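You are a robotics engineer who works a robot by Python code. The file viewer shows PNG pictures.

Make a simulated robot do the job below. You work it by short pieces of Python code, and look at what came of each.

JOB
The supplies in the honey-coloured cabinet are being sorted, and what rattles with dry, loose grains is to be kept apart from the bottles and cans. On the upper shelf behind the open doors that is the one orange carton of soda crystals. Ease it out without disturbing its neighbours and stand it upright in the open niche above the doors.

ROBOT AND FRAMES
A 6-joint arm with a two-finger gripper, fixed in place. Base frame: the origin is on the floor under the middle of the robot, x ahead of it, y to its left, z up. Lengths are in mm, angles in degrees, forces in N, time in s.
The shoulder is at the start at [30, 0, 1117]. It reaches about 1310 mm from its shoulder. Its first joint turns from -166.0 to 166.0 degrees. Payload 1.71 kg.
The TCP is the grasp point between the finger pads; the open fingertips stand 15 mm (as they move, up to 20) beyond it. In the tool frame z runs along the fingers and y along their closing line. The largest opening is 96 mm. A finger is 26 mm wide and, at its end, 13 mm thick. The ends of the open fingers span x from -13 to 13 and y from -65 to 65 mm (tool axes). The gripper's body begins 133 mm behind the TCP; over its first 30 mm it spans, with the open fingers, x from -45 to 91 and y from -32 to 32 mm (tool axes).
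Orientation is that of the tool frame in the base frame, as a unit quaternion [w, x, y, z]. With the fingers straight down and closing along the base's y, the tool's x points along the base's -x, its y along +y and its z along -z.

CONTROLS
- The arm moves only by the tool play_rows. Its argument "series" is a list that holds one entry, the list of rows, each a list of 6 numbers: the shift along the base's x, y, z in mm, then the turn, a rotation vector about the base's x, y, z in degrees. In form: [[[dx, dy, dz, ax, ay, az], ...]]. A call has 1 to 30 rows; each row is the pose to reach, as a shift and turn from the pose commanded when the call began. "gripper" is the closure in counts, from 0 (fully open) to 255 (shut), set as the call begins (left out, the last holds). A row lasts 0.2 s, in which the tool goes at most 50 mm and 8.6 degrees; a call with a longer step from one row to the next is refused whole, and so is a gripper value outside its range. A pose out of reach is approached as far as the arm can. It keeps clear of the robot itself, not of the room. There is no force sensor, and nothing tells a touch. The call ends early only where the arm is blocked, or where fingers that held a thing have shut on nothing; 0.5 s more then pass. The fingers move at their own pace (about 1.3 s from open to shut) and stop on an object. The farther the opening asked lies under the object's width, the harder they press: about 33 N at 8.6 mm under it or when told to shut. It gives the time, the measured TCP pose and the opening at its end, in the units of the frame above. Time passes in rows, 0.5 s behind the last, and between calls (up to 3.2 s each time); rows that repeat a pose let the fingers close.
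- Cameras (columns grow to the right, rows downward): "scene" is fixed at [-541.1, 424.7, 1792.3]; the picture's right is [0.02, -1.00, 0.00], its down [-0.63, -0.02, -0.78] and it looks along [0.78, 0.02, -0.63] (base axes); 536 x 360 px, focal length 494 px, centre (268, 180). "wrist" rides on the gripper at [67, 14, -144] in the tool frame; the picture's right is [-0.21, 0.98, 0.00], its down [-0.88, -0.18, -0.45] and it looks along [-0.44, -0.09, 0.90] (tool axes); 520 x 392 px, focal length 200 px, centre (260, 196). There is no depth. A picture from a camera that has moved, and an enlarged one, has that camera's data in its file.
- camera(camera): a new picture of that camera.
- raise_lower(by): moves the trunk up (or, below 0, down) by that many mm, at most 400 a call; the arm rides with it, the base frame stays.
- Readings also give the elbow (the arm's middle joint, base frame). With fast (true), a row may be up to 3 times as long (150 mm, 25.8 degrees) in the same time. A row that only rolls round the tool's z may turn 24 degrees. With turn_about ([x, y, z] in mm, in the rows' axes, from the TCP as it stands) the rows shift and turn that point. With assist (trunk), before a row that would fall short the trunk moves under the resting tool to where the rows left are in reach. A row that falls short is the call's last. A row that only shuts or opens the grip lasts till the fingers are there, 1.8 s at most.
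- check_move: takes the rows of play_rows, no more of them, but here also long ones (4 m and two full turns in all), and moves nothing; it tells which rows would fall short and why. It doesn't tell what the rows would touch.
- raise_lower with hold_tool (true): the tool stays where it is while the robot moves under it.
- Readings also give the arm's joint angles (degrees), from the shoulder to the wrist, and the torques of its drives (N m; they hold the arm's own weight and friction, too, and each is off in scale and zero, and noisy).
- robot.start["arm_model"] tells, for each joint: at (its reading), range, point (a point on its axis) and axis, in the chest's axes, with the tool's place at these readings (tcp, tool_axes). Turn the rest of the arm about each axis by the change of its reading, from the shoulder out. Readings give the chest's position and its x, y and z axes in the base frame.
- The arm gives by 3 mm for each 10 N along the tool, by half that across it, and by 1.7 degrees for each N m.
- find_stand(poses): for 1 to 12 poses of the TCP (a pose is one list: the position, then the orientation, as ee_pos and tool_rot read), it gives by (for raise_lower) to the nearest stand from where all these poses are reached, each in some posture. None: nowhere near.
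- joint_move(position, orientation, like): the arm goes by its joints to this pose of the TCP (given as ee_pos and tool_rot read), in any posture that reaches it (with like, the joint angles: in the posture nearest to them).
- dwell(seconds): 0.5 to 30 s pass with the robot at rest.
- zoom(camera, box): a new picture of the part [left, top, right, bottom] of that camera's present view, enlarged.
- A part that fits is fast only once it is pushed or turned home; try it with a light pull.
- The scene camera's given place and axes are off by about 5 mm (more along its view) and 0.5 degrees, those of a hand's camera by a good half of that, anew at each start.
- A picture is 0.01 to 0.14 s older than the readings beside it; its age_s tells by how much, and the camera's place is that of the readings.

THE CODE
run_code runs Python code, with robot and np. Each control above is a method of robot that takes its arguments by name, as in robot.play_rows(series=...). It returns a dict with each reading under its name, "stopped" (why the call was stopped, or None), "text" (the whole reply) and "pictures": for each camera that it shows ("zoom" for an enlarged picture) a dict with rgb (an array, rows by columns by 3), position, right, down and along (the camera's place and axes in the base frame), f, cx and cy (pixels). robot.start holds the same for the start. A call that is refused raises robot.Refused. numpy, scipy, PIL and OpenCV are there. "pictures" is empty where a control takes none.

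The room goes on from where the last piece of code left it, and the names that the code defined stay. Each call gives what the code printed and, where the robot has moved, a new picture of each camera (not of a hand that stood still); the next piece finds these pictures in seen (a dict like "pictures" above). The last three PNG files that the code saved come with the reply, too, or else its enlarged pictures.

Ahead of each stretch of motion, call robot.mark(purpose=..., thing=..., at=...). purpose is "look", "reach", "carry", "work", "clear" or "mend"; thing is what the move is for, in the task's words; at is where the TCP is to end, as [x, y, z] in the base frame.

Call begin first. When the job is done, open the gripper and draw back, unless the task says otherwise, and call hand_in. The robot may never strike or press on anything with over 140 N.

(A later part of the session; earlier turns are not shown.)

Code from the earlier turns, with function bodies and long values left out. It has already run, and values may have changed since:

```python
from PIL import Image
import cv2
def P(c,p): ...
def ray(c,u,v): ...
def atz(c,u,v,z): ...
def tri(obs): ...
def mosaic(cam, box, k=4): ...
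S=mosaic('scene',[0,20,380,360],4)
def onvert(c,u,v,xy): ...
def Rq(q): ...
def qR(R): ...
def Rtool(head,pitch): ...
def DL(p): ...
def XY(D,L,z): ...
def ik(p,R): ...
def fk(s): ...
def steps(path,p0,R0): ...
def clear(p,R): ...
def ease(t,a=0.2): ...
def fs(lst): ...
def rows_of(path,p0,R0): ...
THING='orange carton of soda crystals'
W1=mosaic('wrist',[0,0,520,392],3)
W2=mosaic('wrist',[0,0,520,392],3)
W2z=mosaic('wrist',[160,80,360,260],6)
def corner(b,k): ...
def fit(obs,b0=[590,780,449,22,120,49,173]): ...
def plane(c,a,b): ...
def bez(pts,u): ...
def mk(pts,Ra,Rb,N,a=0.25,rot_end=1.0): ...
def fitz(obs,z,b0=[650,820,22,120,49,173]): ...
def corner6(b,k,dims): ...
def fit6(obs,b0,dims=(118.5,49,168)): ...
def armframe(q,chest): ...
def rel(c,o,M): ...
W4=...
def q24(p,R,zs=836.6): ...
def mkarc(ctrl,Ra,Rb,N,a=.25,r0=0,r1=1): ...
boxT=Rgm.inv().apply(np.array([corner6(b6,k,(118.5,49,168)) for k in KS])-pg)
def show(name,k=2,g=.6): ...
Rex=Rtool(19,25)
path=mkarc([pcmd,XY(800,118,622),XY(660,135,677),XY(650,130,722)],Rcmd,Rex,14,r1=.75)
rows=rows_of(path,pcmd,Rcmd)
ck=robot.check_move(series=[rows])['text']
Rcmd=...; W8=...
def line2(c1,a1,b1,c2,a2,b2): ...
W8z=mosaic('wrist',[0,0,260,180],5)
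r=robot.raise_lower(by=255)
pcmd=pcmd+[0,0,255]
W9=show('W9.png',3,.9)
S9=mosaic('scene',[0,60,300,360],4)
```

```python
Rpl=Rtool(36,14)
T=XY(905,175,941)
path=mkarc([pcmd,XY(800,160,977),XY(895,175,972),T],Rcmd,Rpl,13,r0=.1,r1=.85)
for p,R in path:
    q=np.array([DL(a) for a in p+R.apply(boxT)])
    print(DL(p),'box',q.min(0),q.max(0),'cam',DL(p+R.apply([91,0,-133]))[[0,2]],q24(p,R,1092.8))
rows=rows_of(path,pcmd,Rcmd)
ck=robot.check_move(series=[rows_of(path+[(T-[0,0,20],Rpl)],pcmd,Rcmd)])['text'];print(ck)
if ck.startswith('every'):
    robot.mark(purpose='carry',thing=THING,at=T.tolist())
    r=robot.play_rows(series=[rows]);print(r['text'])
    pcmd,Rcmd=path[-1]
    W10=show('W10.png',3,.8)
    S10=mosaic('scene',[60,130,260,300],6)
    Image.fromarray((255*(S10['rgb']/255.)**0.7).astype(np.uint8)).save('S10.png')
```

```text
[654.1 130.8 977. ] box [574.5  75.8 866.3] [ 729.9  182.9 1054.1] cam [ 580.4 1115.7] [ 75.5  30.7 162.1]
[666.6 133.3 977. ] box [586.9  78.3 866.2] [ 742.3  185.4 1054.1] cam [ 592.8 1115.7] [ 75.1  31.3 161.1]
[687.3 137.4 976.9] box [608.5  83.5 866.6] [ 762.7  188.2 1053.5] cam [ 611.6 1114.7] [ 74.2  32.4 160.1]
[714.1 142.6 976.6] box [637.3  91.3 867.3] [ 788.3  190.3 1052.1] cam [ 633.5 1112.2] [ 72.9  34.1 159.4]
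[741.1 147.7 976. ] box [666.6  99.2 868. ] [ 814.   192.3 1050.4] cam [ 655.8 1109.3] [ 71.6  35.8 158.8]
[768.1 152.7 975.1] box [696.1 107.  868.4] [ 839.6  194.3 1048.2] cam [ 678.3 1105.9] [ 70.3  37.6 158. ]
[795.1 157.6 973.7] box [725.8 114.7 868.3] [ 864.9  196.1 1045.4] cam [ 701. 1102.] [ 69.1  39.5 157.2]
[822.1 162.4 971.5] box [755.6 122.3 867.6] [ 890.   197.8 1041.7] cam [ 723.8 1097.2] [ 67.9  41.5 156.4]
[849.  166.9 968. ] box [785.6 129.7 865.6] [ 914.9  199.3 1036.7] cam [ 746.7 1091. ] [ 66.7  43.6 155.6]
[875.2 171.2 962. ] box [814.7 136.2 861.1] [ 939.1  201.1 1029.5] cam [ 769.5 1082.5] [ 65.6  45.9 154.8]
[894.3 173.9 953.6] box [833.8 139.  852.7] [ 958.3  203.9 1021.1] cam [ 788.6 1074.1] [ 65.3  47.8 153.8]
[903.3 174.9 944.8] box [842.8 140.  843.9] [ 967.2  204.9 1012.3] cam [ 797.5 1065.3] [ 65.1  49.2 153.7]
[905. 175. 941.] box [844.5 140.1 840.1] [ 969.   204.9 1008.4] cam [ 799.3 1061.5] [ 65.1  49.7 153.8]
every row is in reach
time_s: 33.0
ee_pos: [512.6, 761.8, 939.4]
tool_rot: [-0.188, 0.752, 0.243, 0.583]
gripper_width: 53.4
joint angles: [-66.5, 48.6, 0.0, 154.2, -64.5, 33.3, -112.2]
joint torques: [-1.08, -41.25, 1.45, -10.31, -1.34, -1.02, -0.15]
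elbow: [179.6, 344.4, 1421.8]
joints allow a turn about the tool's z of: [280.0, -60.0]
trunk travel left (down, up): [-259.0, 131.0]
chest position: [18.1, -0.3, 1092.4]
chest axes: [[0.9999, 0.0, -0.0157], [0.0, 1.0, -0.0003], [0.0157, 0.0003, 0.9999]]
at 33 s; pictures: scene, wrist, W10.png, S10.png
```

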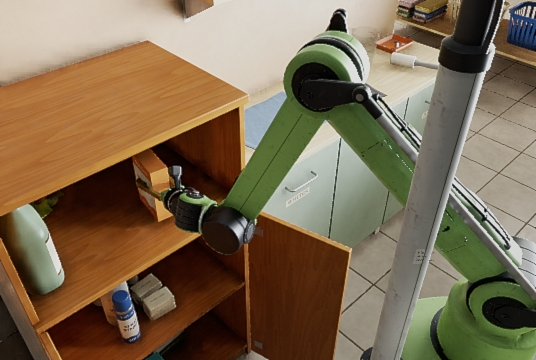

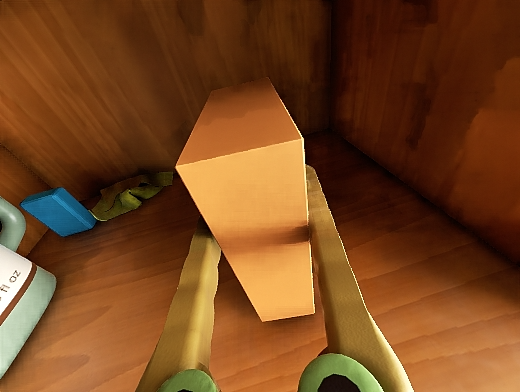

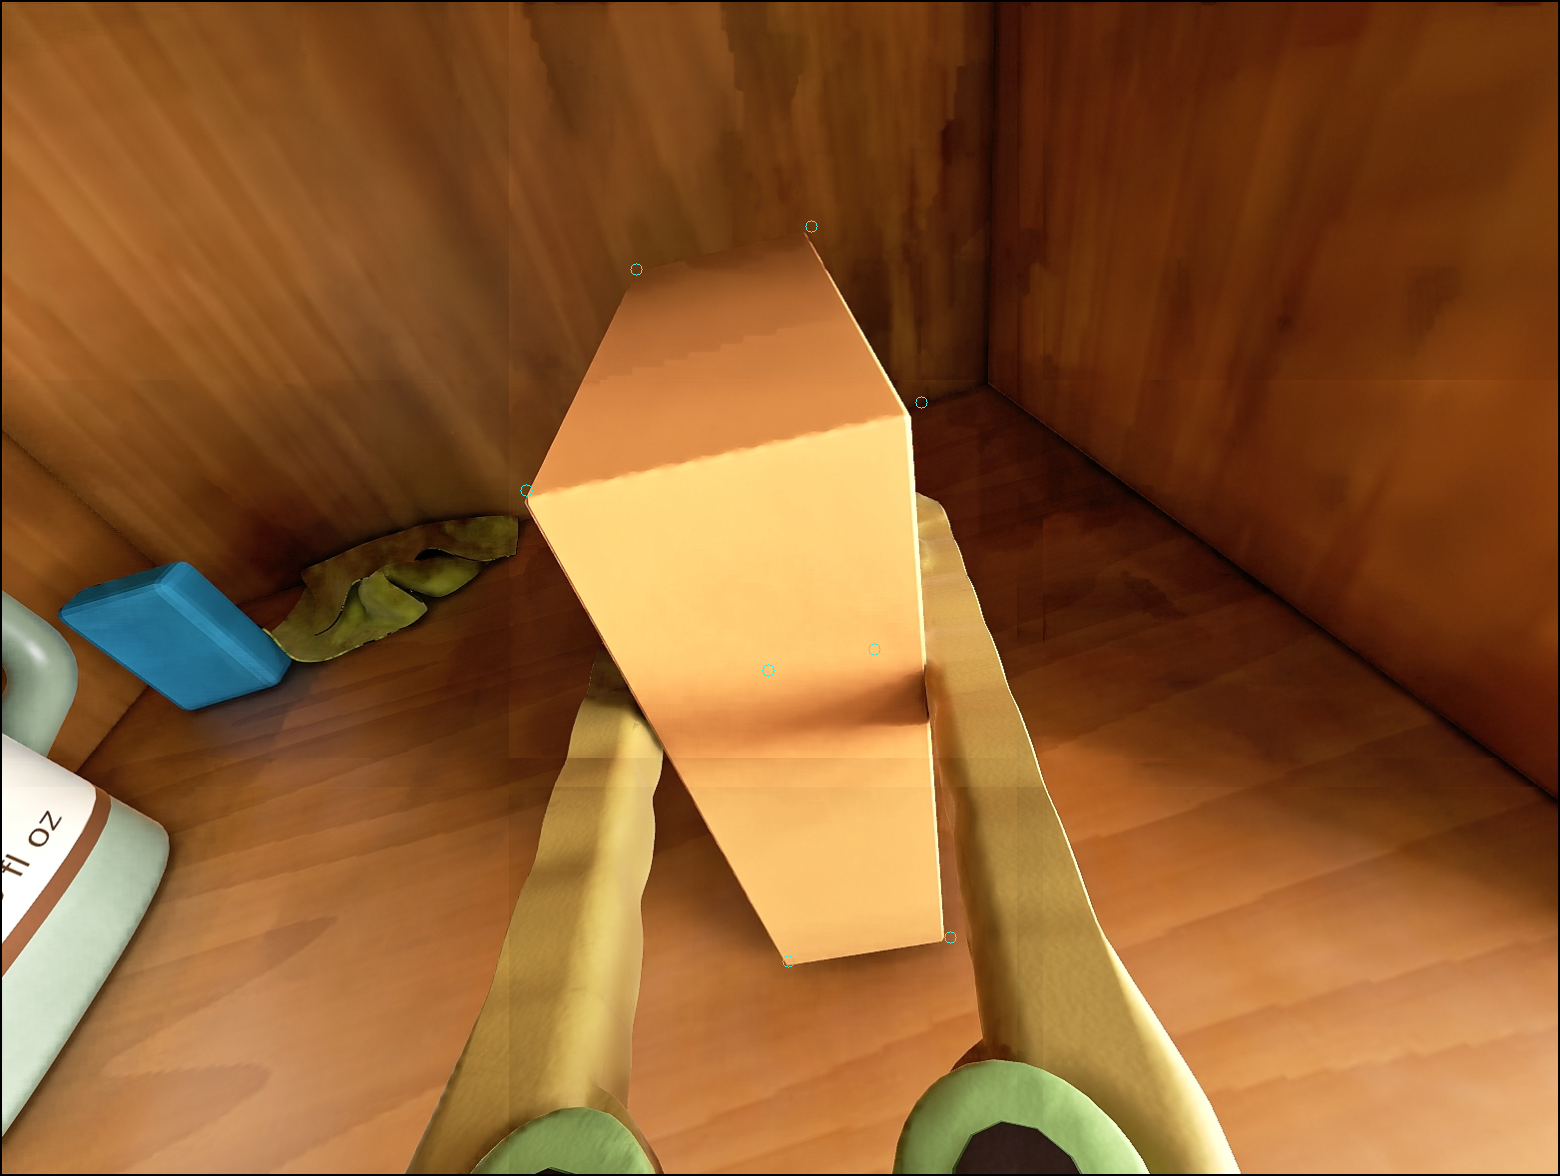

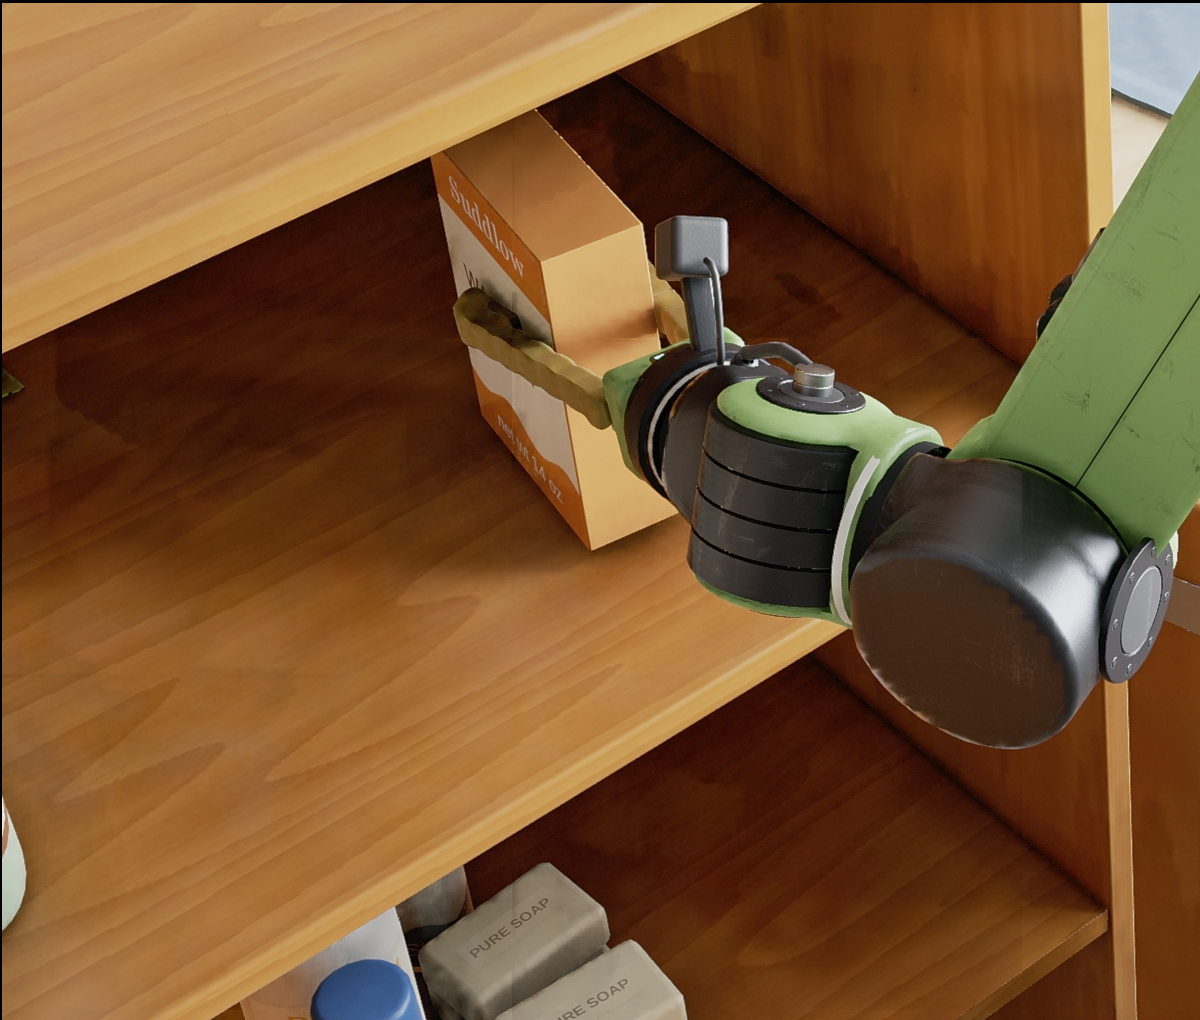

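```python
for n,o in [('grain1',[(W10,335,920),(W9,405,674),(W1,482,628)]),('grain2',[(W10,268,1078),(W9,368,723),(W1,446,675)]),('grain1S',[(W10,335,920),(S10,176,682)]),('sponge',[(W10,188,710),(W9,94,620),(W1,180,553)]),('corner',[(W10,988,384),(W1,745,235)]),('rag',[(W10,517,554),(W1,403,409),(W9,335,462)])]:
    p,e=tri(o);print(n,DL(p),e)
print('box bFL',tri([(W10,787,965),(S10,591,550)]))
print('corner on plumb line',onvert(W10,988,384,[866.3,822.9]))
print(np.array(r['ee_pos'])+Rq(r['tool_rot']).apply(boxT[:4]))
# plane sweep on the niche floor
def ortho(c,z,Ds,Ls):
    D,L=np.meshgrid(Ds,Ls);X=np.stack([(D-L)/2**.5,(D+L)/2**.5,np.full(D.shape,z)],-1)-c['position']
    w=X@c['along'];u=c['cx']+c['f']*(X@c['right'])/w;v=c['cy']+c['f']*(X@c['down'])/w
    g=np.log(c['rgb'].astype(np.float32).sum(2)+10)
    o=cv2.remap(g,(u-.5).astype(np.float32),(v-.5).astype(np.float32),cv2.INTER_LINEAR)
    o=cv2.GaussianBlur(o,(0,0),1)-cv2.GaussianBlur(o,(0,0),6);return (o-o.mean())/o.std()
for Ds,Ls,cs in [(np.arange(830,960.),np.arange(320,450.),(W1,W9,S)),(np.arange(790,880.),np.arange(0,70.),(W1,S))]:
    for c in cs:
        sc=[((ortho(W10,z,Ds,Ls)*ortho(c,z,Ds,Ls)).mean(),z) for z in np.arange(800,850,1.)];print(max(sc))
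```

```text
grain1 [870.1 325.7 834.3] [array([96.2, 79. ]), array([-31.2, -14.2]), array([-32.3, -17.4])]
grain2 [848.8 354.2 822.8] [array([79.7, 36.3]), array([-23.4,  -3.6]), array([-23.6,  -9.1])]
grain1S [921.8 388.6 820. ] [array([-3.3, -7.2]), array([5.3, 5.2])]
sponge [1084.1  536.6  823. ] [array([-0.7, -0.2]), array([0.8, 0.5]), array([ 0. , -0.3])]
corner [1212.3  -39.5  814.8] [array([-0.2,  2.5]), array([-0.2, -2. ])]
rag [1165.3  345.9  815.8] [array([-0.9, -0. ]), array([-0.6, -0.3]), array([1.7, 0.3])]
box bFL (array([452.5, 750. , 835.8]), [array([-11.5,  -8.3]), array([9.2, 2. ])])
corner on plumb line [866.3 823.  826. ]
[[452.9 744.4 839.2]
 [482.4 705.3 839.3]
 [547.5 815.8 838. ]
 [577.  776.6 838.1]]
(np.float32(0.26209497), np.float64(807.0))
(np.float32(0.23152277), np.float64(811.0))
(np.float32(0.22340444), np.float64(819.0))
(np.float32(0.17686915), np.float64(800.0))
(np.float32(0.29753932), np.float64(800.0))
at 33 s; pictures: none, as the robot has not moved
```

```python
Ds=np.arange(1100,760,-.7);Ls=np.arange(540,230,-.7)
ims=[np.clip(128+45*ortho(c,822,Ds,Ls).T,0,255).astype(np.uint8) for c in (W10,W1,W9)]
def orthoc(c,z):
    L,D=np.meshgrid(Ls,Ds);X=np.stack([(D-L)/2**.5,(D+L)/2**.5,np.full(D.shape,z)],-1)-c['position']
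    w=X@c['along'];u=c['cx']+c['f']*(X@c['right'])/w;v=c['cy']+c['f']*(X@c['down'])/w
    g=cv2.remap(c['rgb'],(u-.5).astype(np.float32),(v-.5).astype(np.float32),cv2.INTER_LINEAR).astype(np.float32).sum(2)+5
    return np.clip(128+900*(g/cv2.GaussianBlur(g,(0,0),12)-1),0,255).astype(np.uint8)
Image.fromarray(np.hstack([orthoc(c,822) for c in (W10,W1,W9)])).save('O.png')
print(tri([(W10,335,920),(W1,372,705),(W9,297,765)]))
# edge heights along the front plane D=748 in the near, level views
for c,uvs in ((W8,[(300,218),(300,112),(300,100)]),(W2,[(100,173),(100,50),(100,40)])):
    for uv in uvs:
        d=ray(c,*uv);o=c['position'];t=(749-DL(o)[0])/DL(d)[0];print(uv,DL(o+t*d))
for uv in [(12,118),(350,3)]:
    d=ray(W8,*uv);o=W8['position'];t=(1195-DL(o)[0])/DL(d)[0];print('back',DL(o+t*d))
```

```text
(array([ 346.5, 1083.9,  653.7]), [array([20. , 10.9]), array([-14.2,  -5.2]), array([-3.2,  0.3])])
(300, 218) [749.  187.8 807. ]
(300, 112) [749.  174.1 823.7]
(300, 100) [749.  172.7 825.5]
(100, 173) [749.  247.1 806.4]
(100, 50) [749.  231.7 820.7]
(100, 40) [749.  230.5 821.8]
back [1195.   347.6  819.8]
back [1195.   131.9  821. ]
at 33 s; pictures: O.png
```

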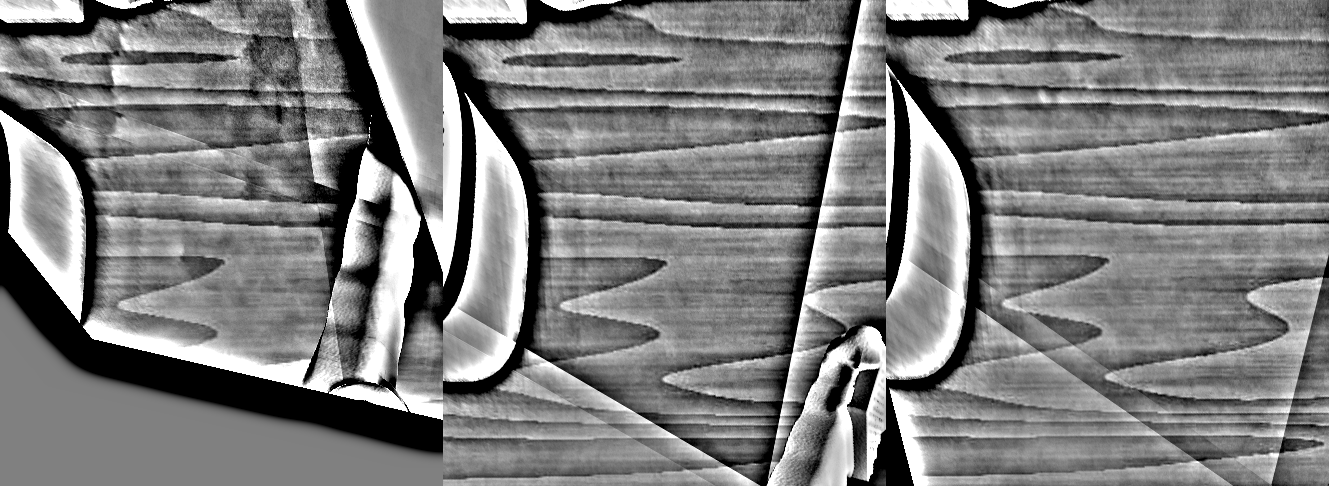

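```python
path=mk([pcmd,pcmd-[0,0,18]],Rcmd,Rcmd,5)
robot.mark(purpose='carry',thing=THING,at=path[-1][0].tolist())
r=robot.play_rows(series=[rows_of(path,pcmd,Rcmd)]);print(r['text'])
pcmd,Rcmd=path[-1]
W11=show('W11.png',3,.8)
S11=mosaic('scene',[60,130,260,300],6)
Image.fromarray((255*(S11['rgb']/255.)**0.7).astype(np.uint8)).save('S11.png')
```

```text
time_s: 34.1
ee_pos: [513.1, 763.4, 926.8]
tool_rot: [-0.188, 0.751, 0.246, 0.583]
gripper_width: 53.4
joint angles: [-66.4, 50.1, 0.0, 155.1, -64.4, 33.2, -112.7]
joint torques: [-0.21, -33.56, 0.82, -3.9, 2.16, 1.65, 0.18]
elbow: [185.6, 352.3, 1412.1]
joints allow a turn about the tool's z of: [280.0, -60.0]
trunk travel left (down, up): [-259.0, 131.0]
chest position: [15.9, -0.1, 1093.9]
chest axes: [[0.9999, 0.0, -0.015], [0.0, 1.0, 0.0007], [0.015, -0.0007, 0.9999]]
at 34 s; pictures: scene, wrist, W11.png, S11.png
```

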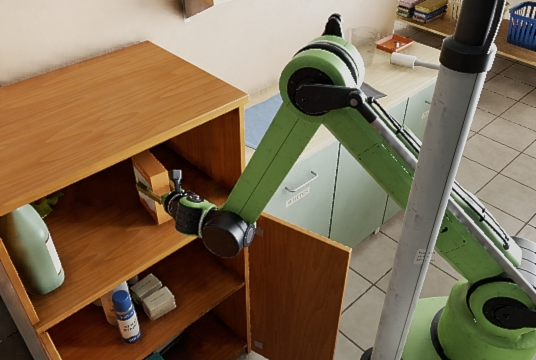

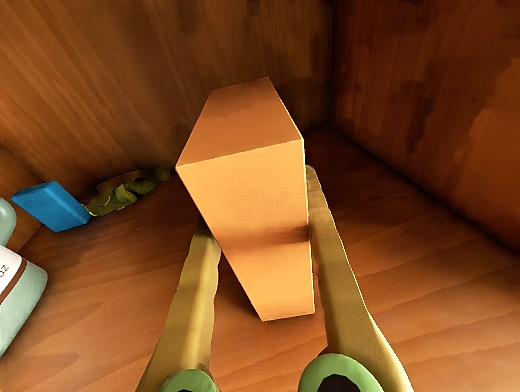

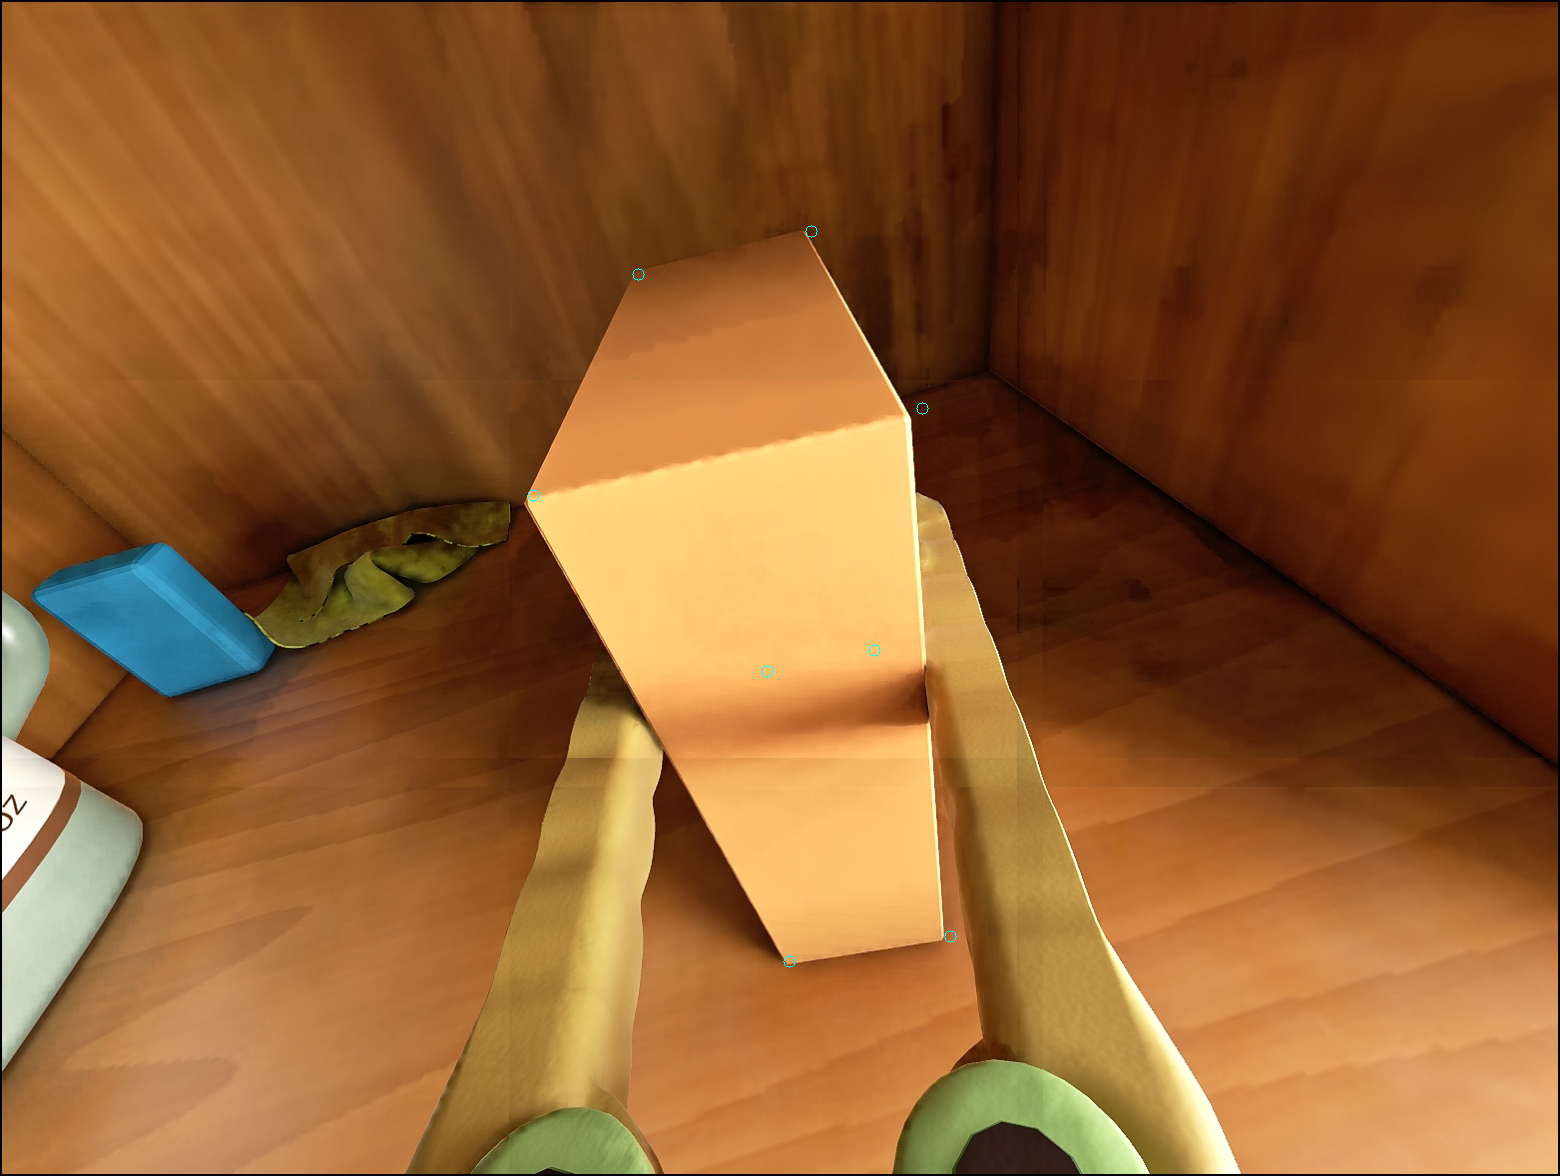

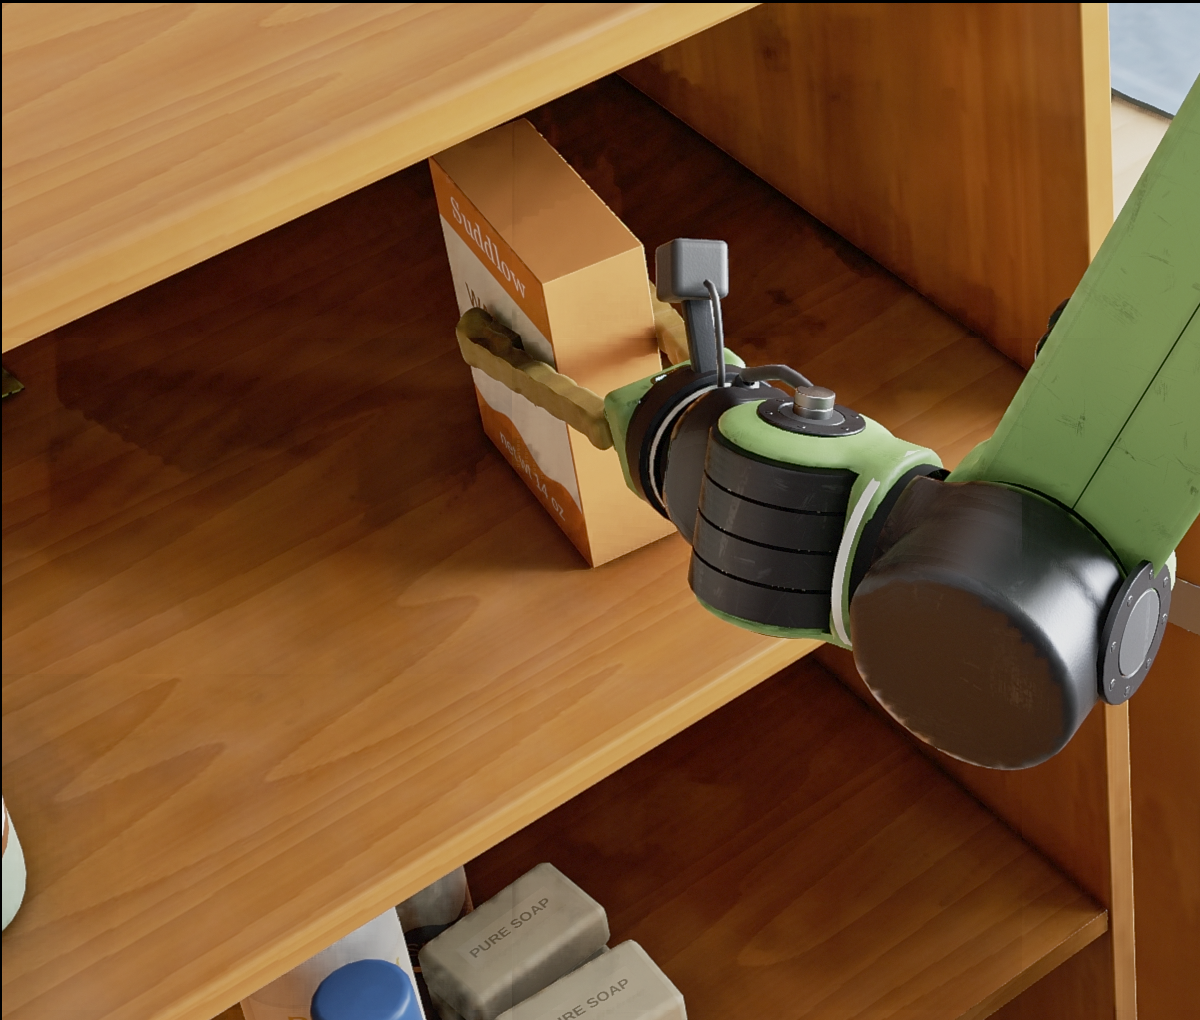

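```python
ax=np.array([np.cos(np.radians(36)),np.sin(np.radians(36)),0])
E=pcmd-190*ax+[0,0,75]
path=mkarc([pcmd,pcmd-90*ax+[0,0,15],E],Rcmd,Rtool(36,22),11,r0=.2)
print([q24(p,R,1092.8) for p,R in path][4:],DL(E))
rows=rows_of(path,pcmd,Rcmd)
ck=robot.check_move(series=[rows])['text'];print(ck)
if ck.startswith('every'):
    robot.mark(purpose='clear',thing=THING,at=E.tolist())
    r=robot.play_rows(series=[[[0,0,0,0,0,0]]],gripper=0);print(r['gripper_width'])
    if r['gripper_width']>90:
        r=robot.play_rows(series=[rows]);print(r['text'])
        pcmd,Rcmd=path[-1]
    S12=mosaic('scene',[0,60,380,360],4)
    Image.fromarray((255*(S12['rgb']/255.)**0.8).astype(np.uint8)).save('S12.png')
```

```text
[array([ 68.9,  44.4, 159.4]), array([ 70. ,  41.9, 159.6]), array([ 71.2,  39.2, 159.5]), array([ 72.4,  36.3, 159.1]), array([ 73.5,  33.6, 158.5]), array([ 74.2,  32. , 158. ]), array([ 74.4,  31.4, 157.8])] [717.3 204.7 998. ]
every row is in reach
96.0
time_s: 38.2
ee_pos: [360.3, 653.1, 998.5]
tool_rot: [-0.173, 0.789, 0.256, 0.531]
gripper_width: 96.0
joint angles: [-76.2, 30.7, 0.0, 157.7, -58.8, 44.8, -113.7]
joint torques: [-0.26, -31.12, 2.3, -7.82, -1.08, -0.78, 0.02]
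elbow: [92.1, 246.1, 1523.5]
joints allow a turn about the tool's z of: [280.0, -50.0]
trunk travel left (down, up): [-259.0, 131.0]
chest position: [16.1, -0.7, 1091.3]
chest axes: [[0.9999, 0.0, -0.0156], [0.0, 1.0, -0.0001], [0.0156, 0.0001, 0.9999]]
at 38 s; pictures: scene, wrist, S12.png
```

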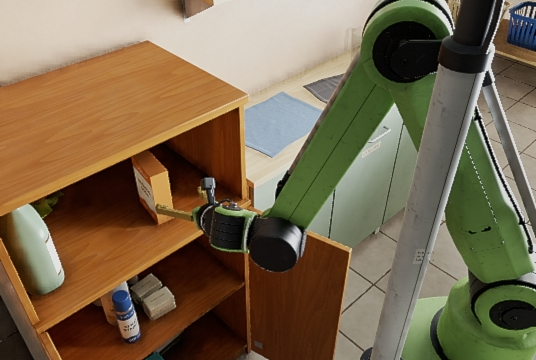

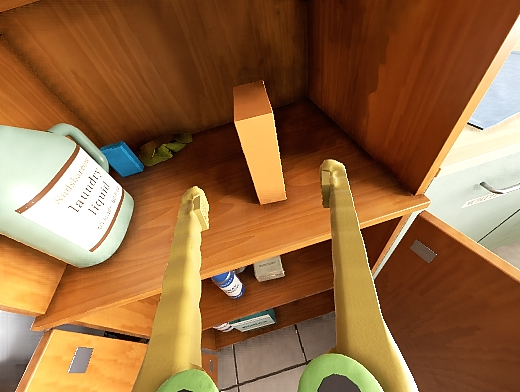

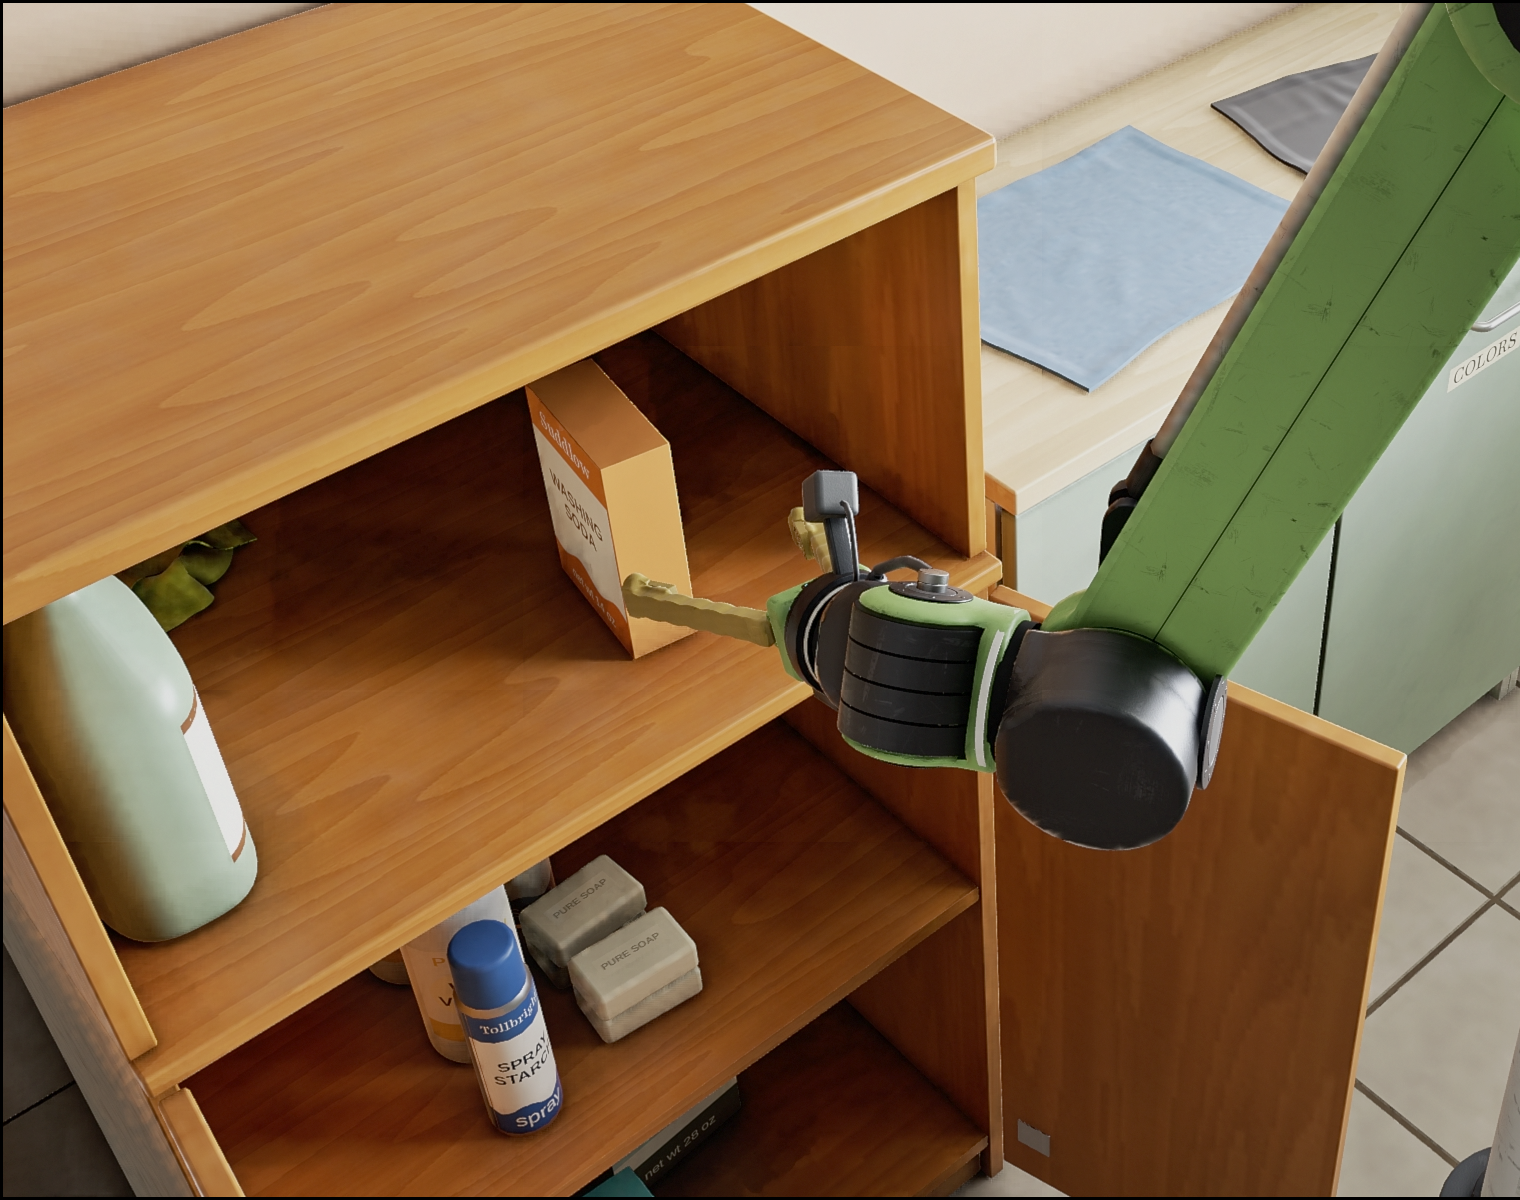

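Request:
hand_in()

```text
Handed in.
```

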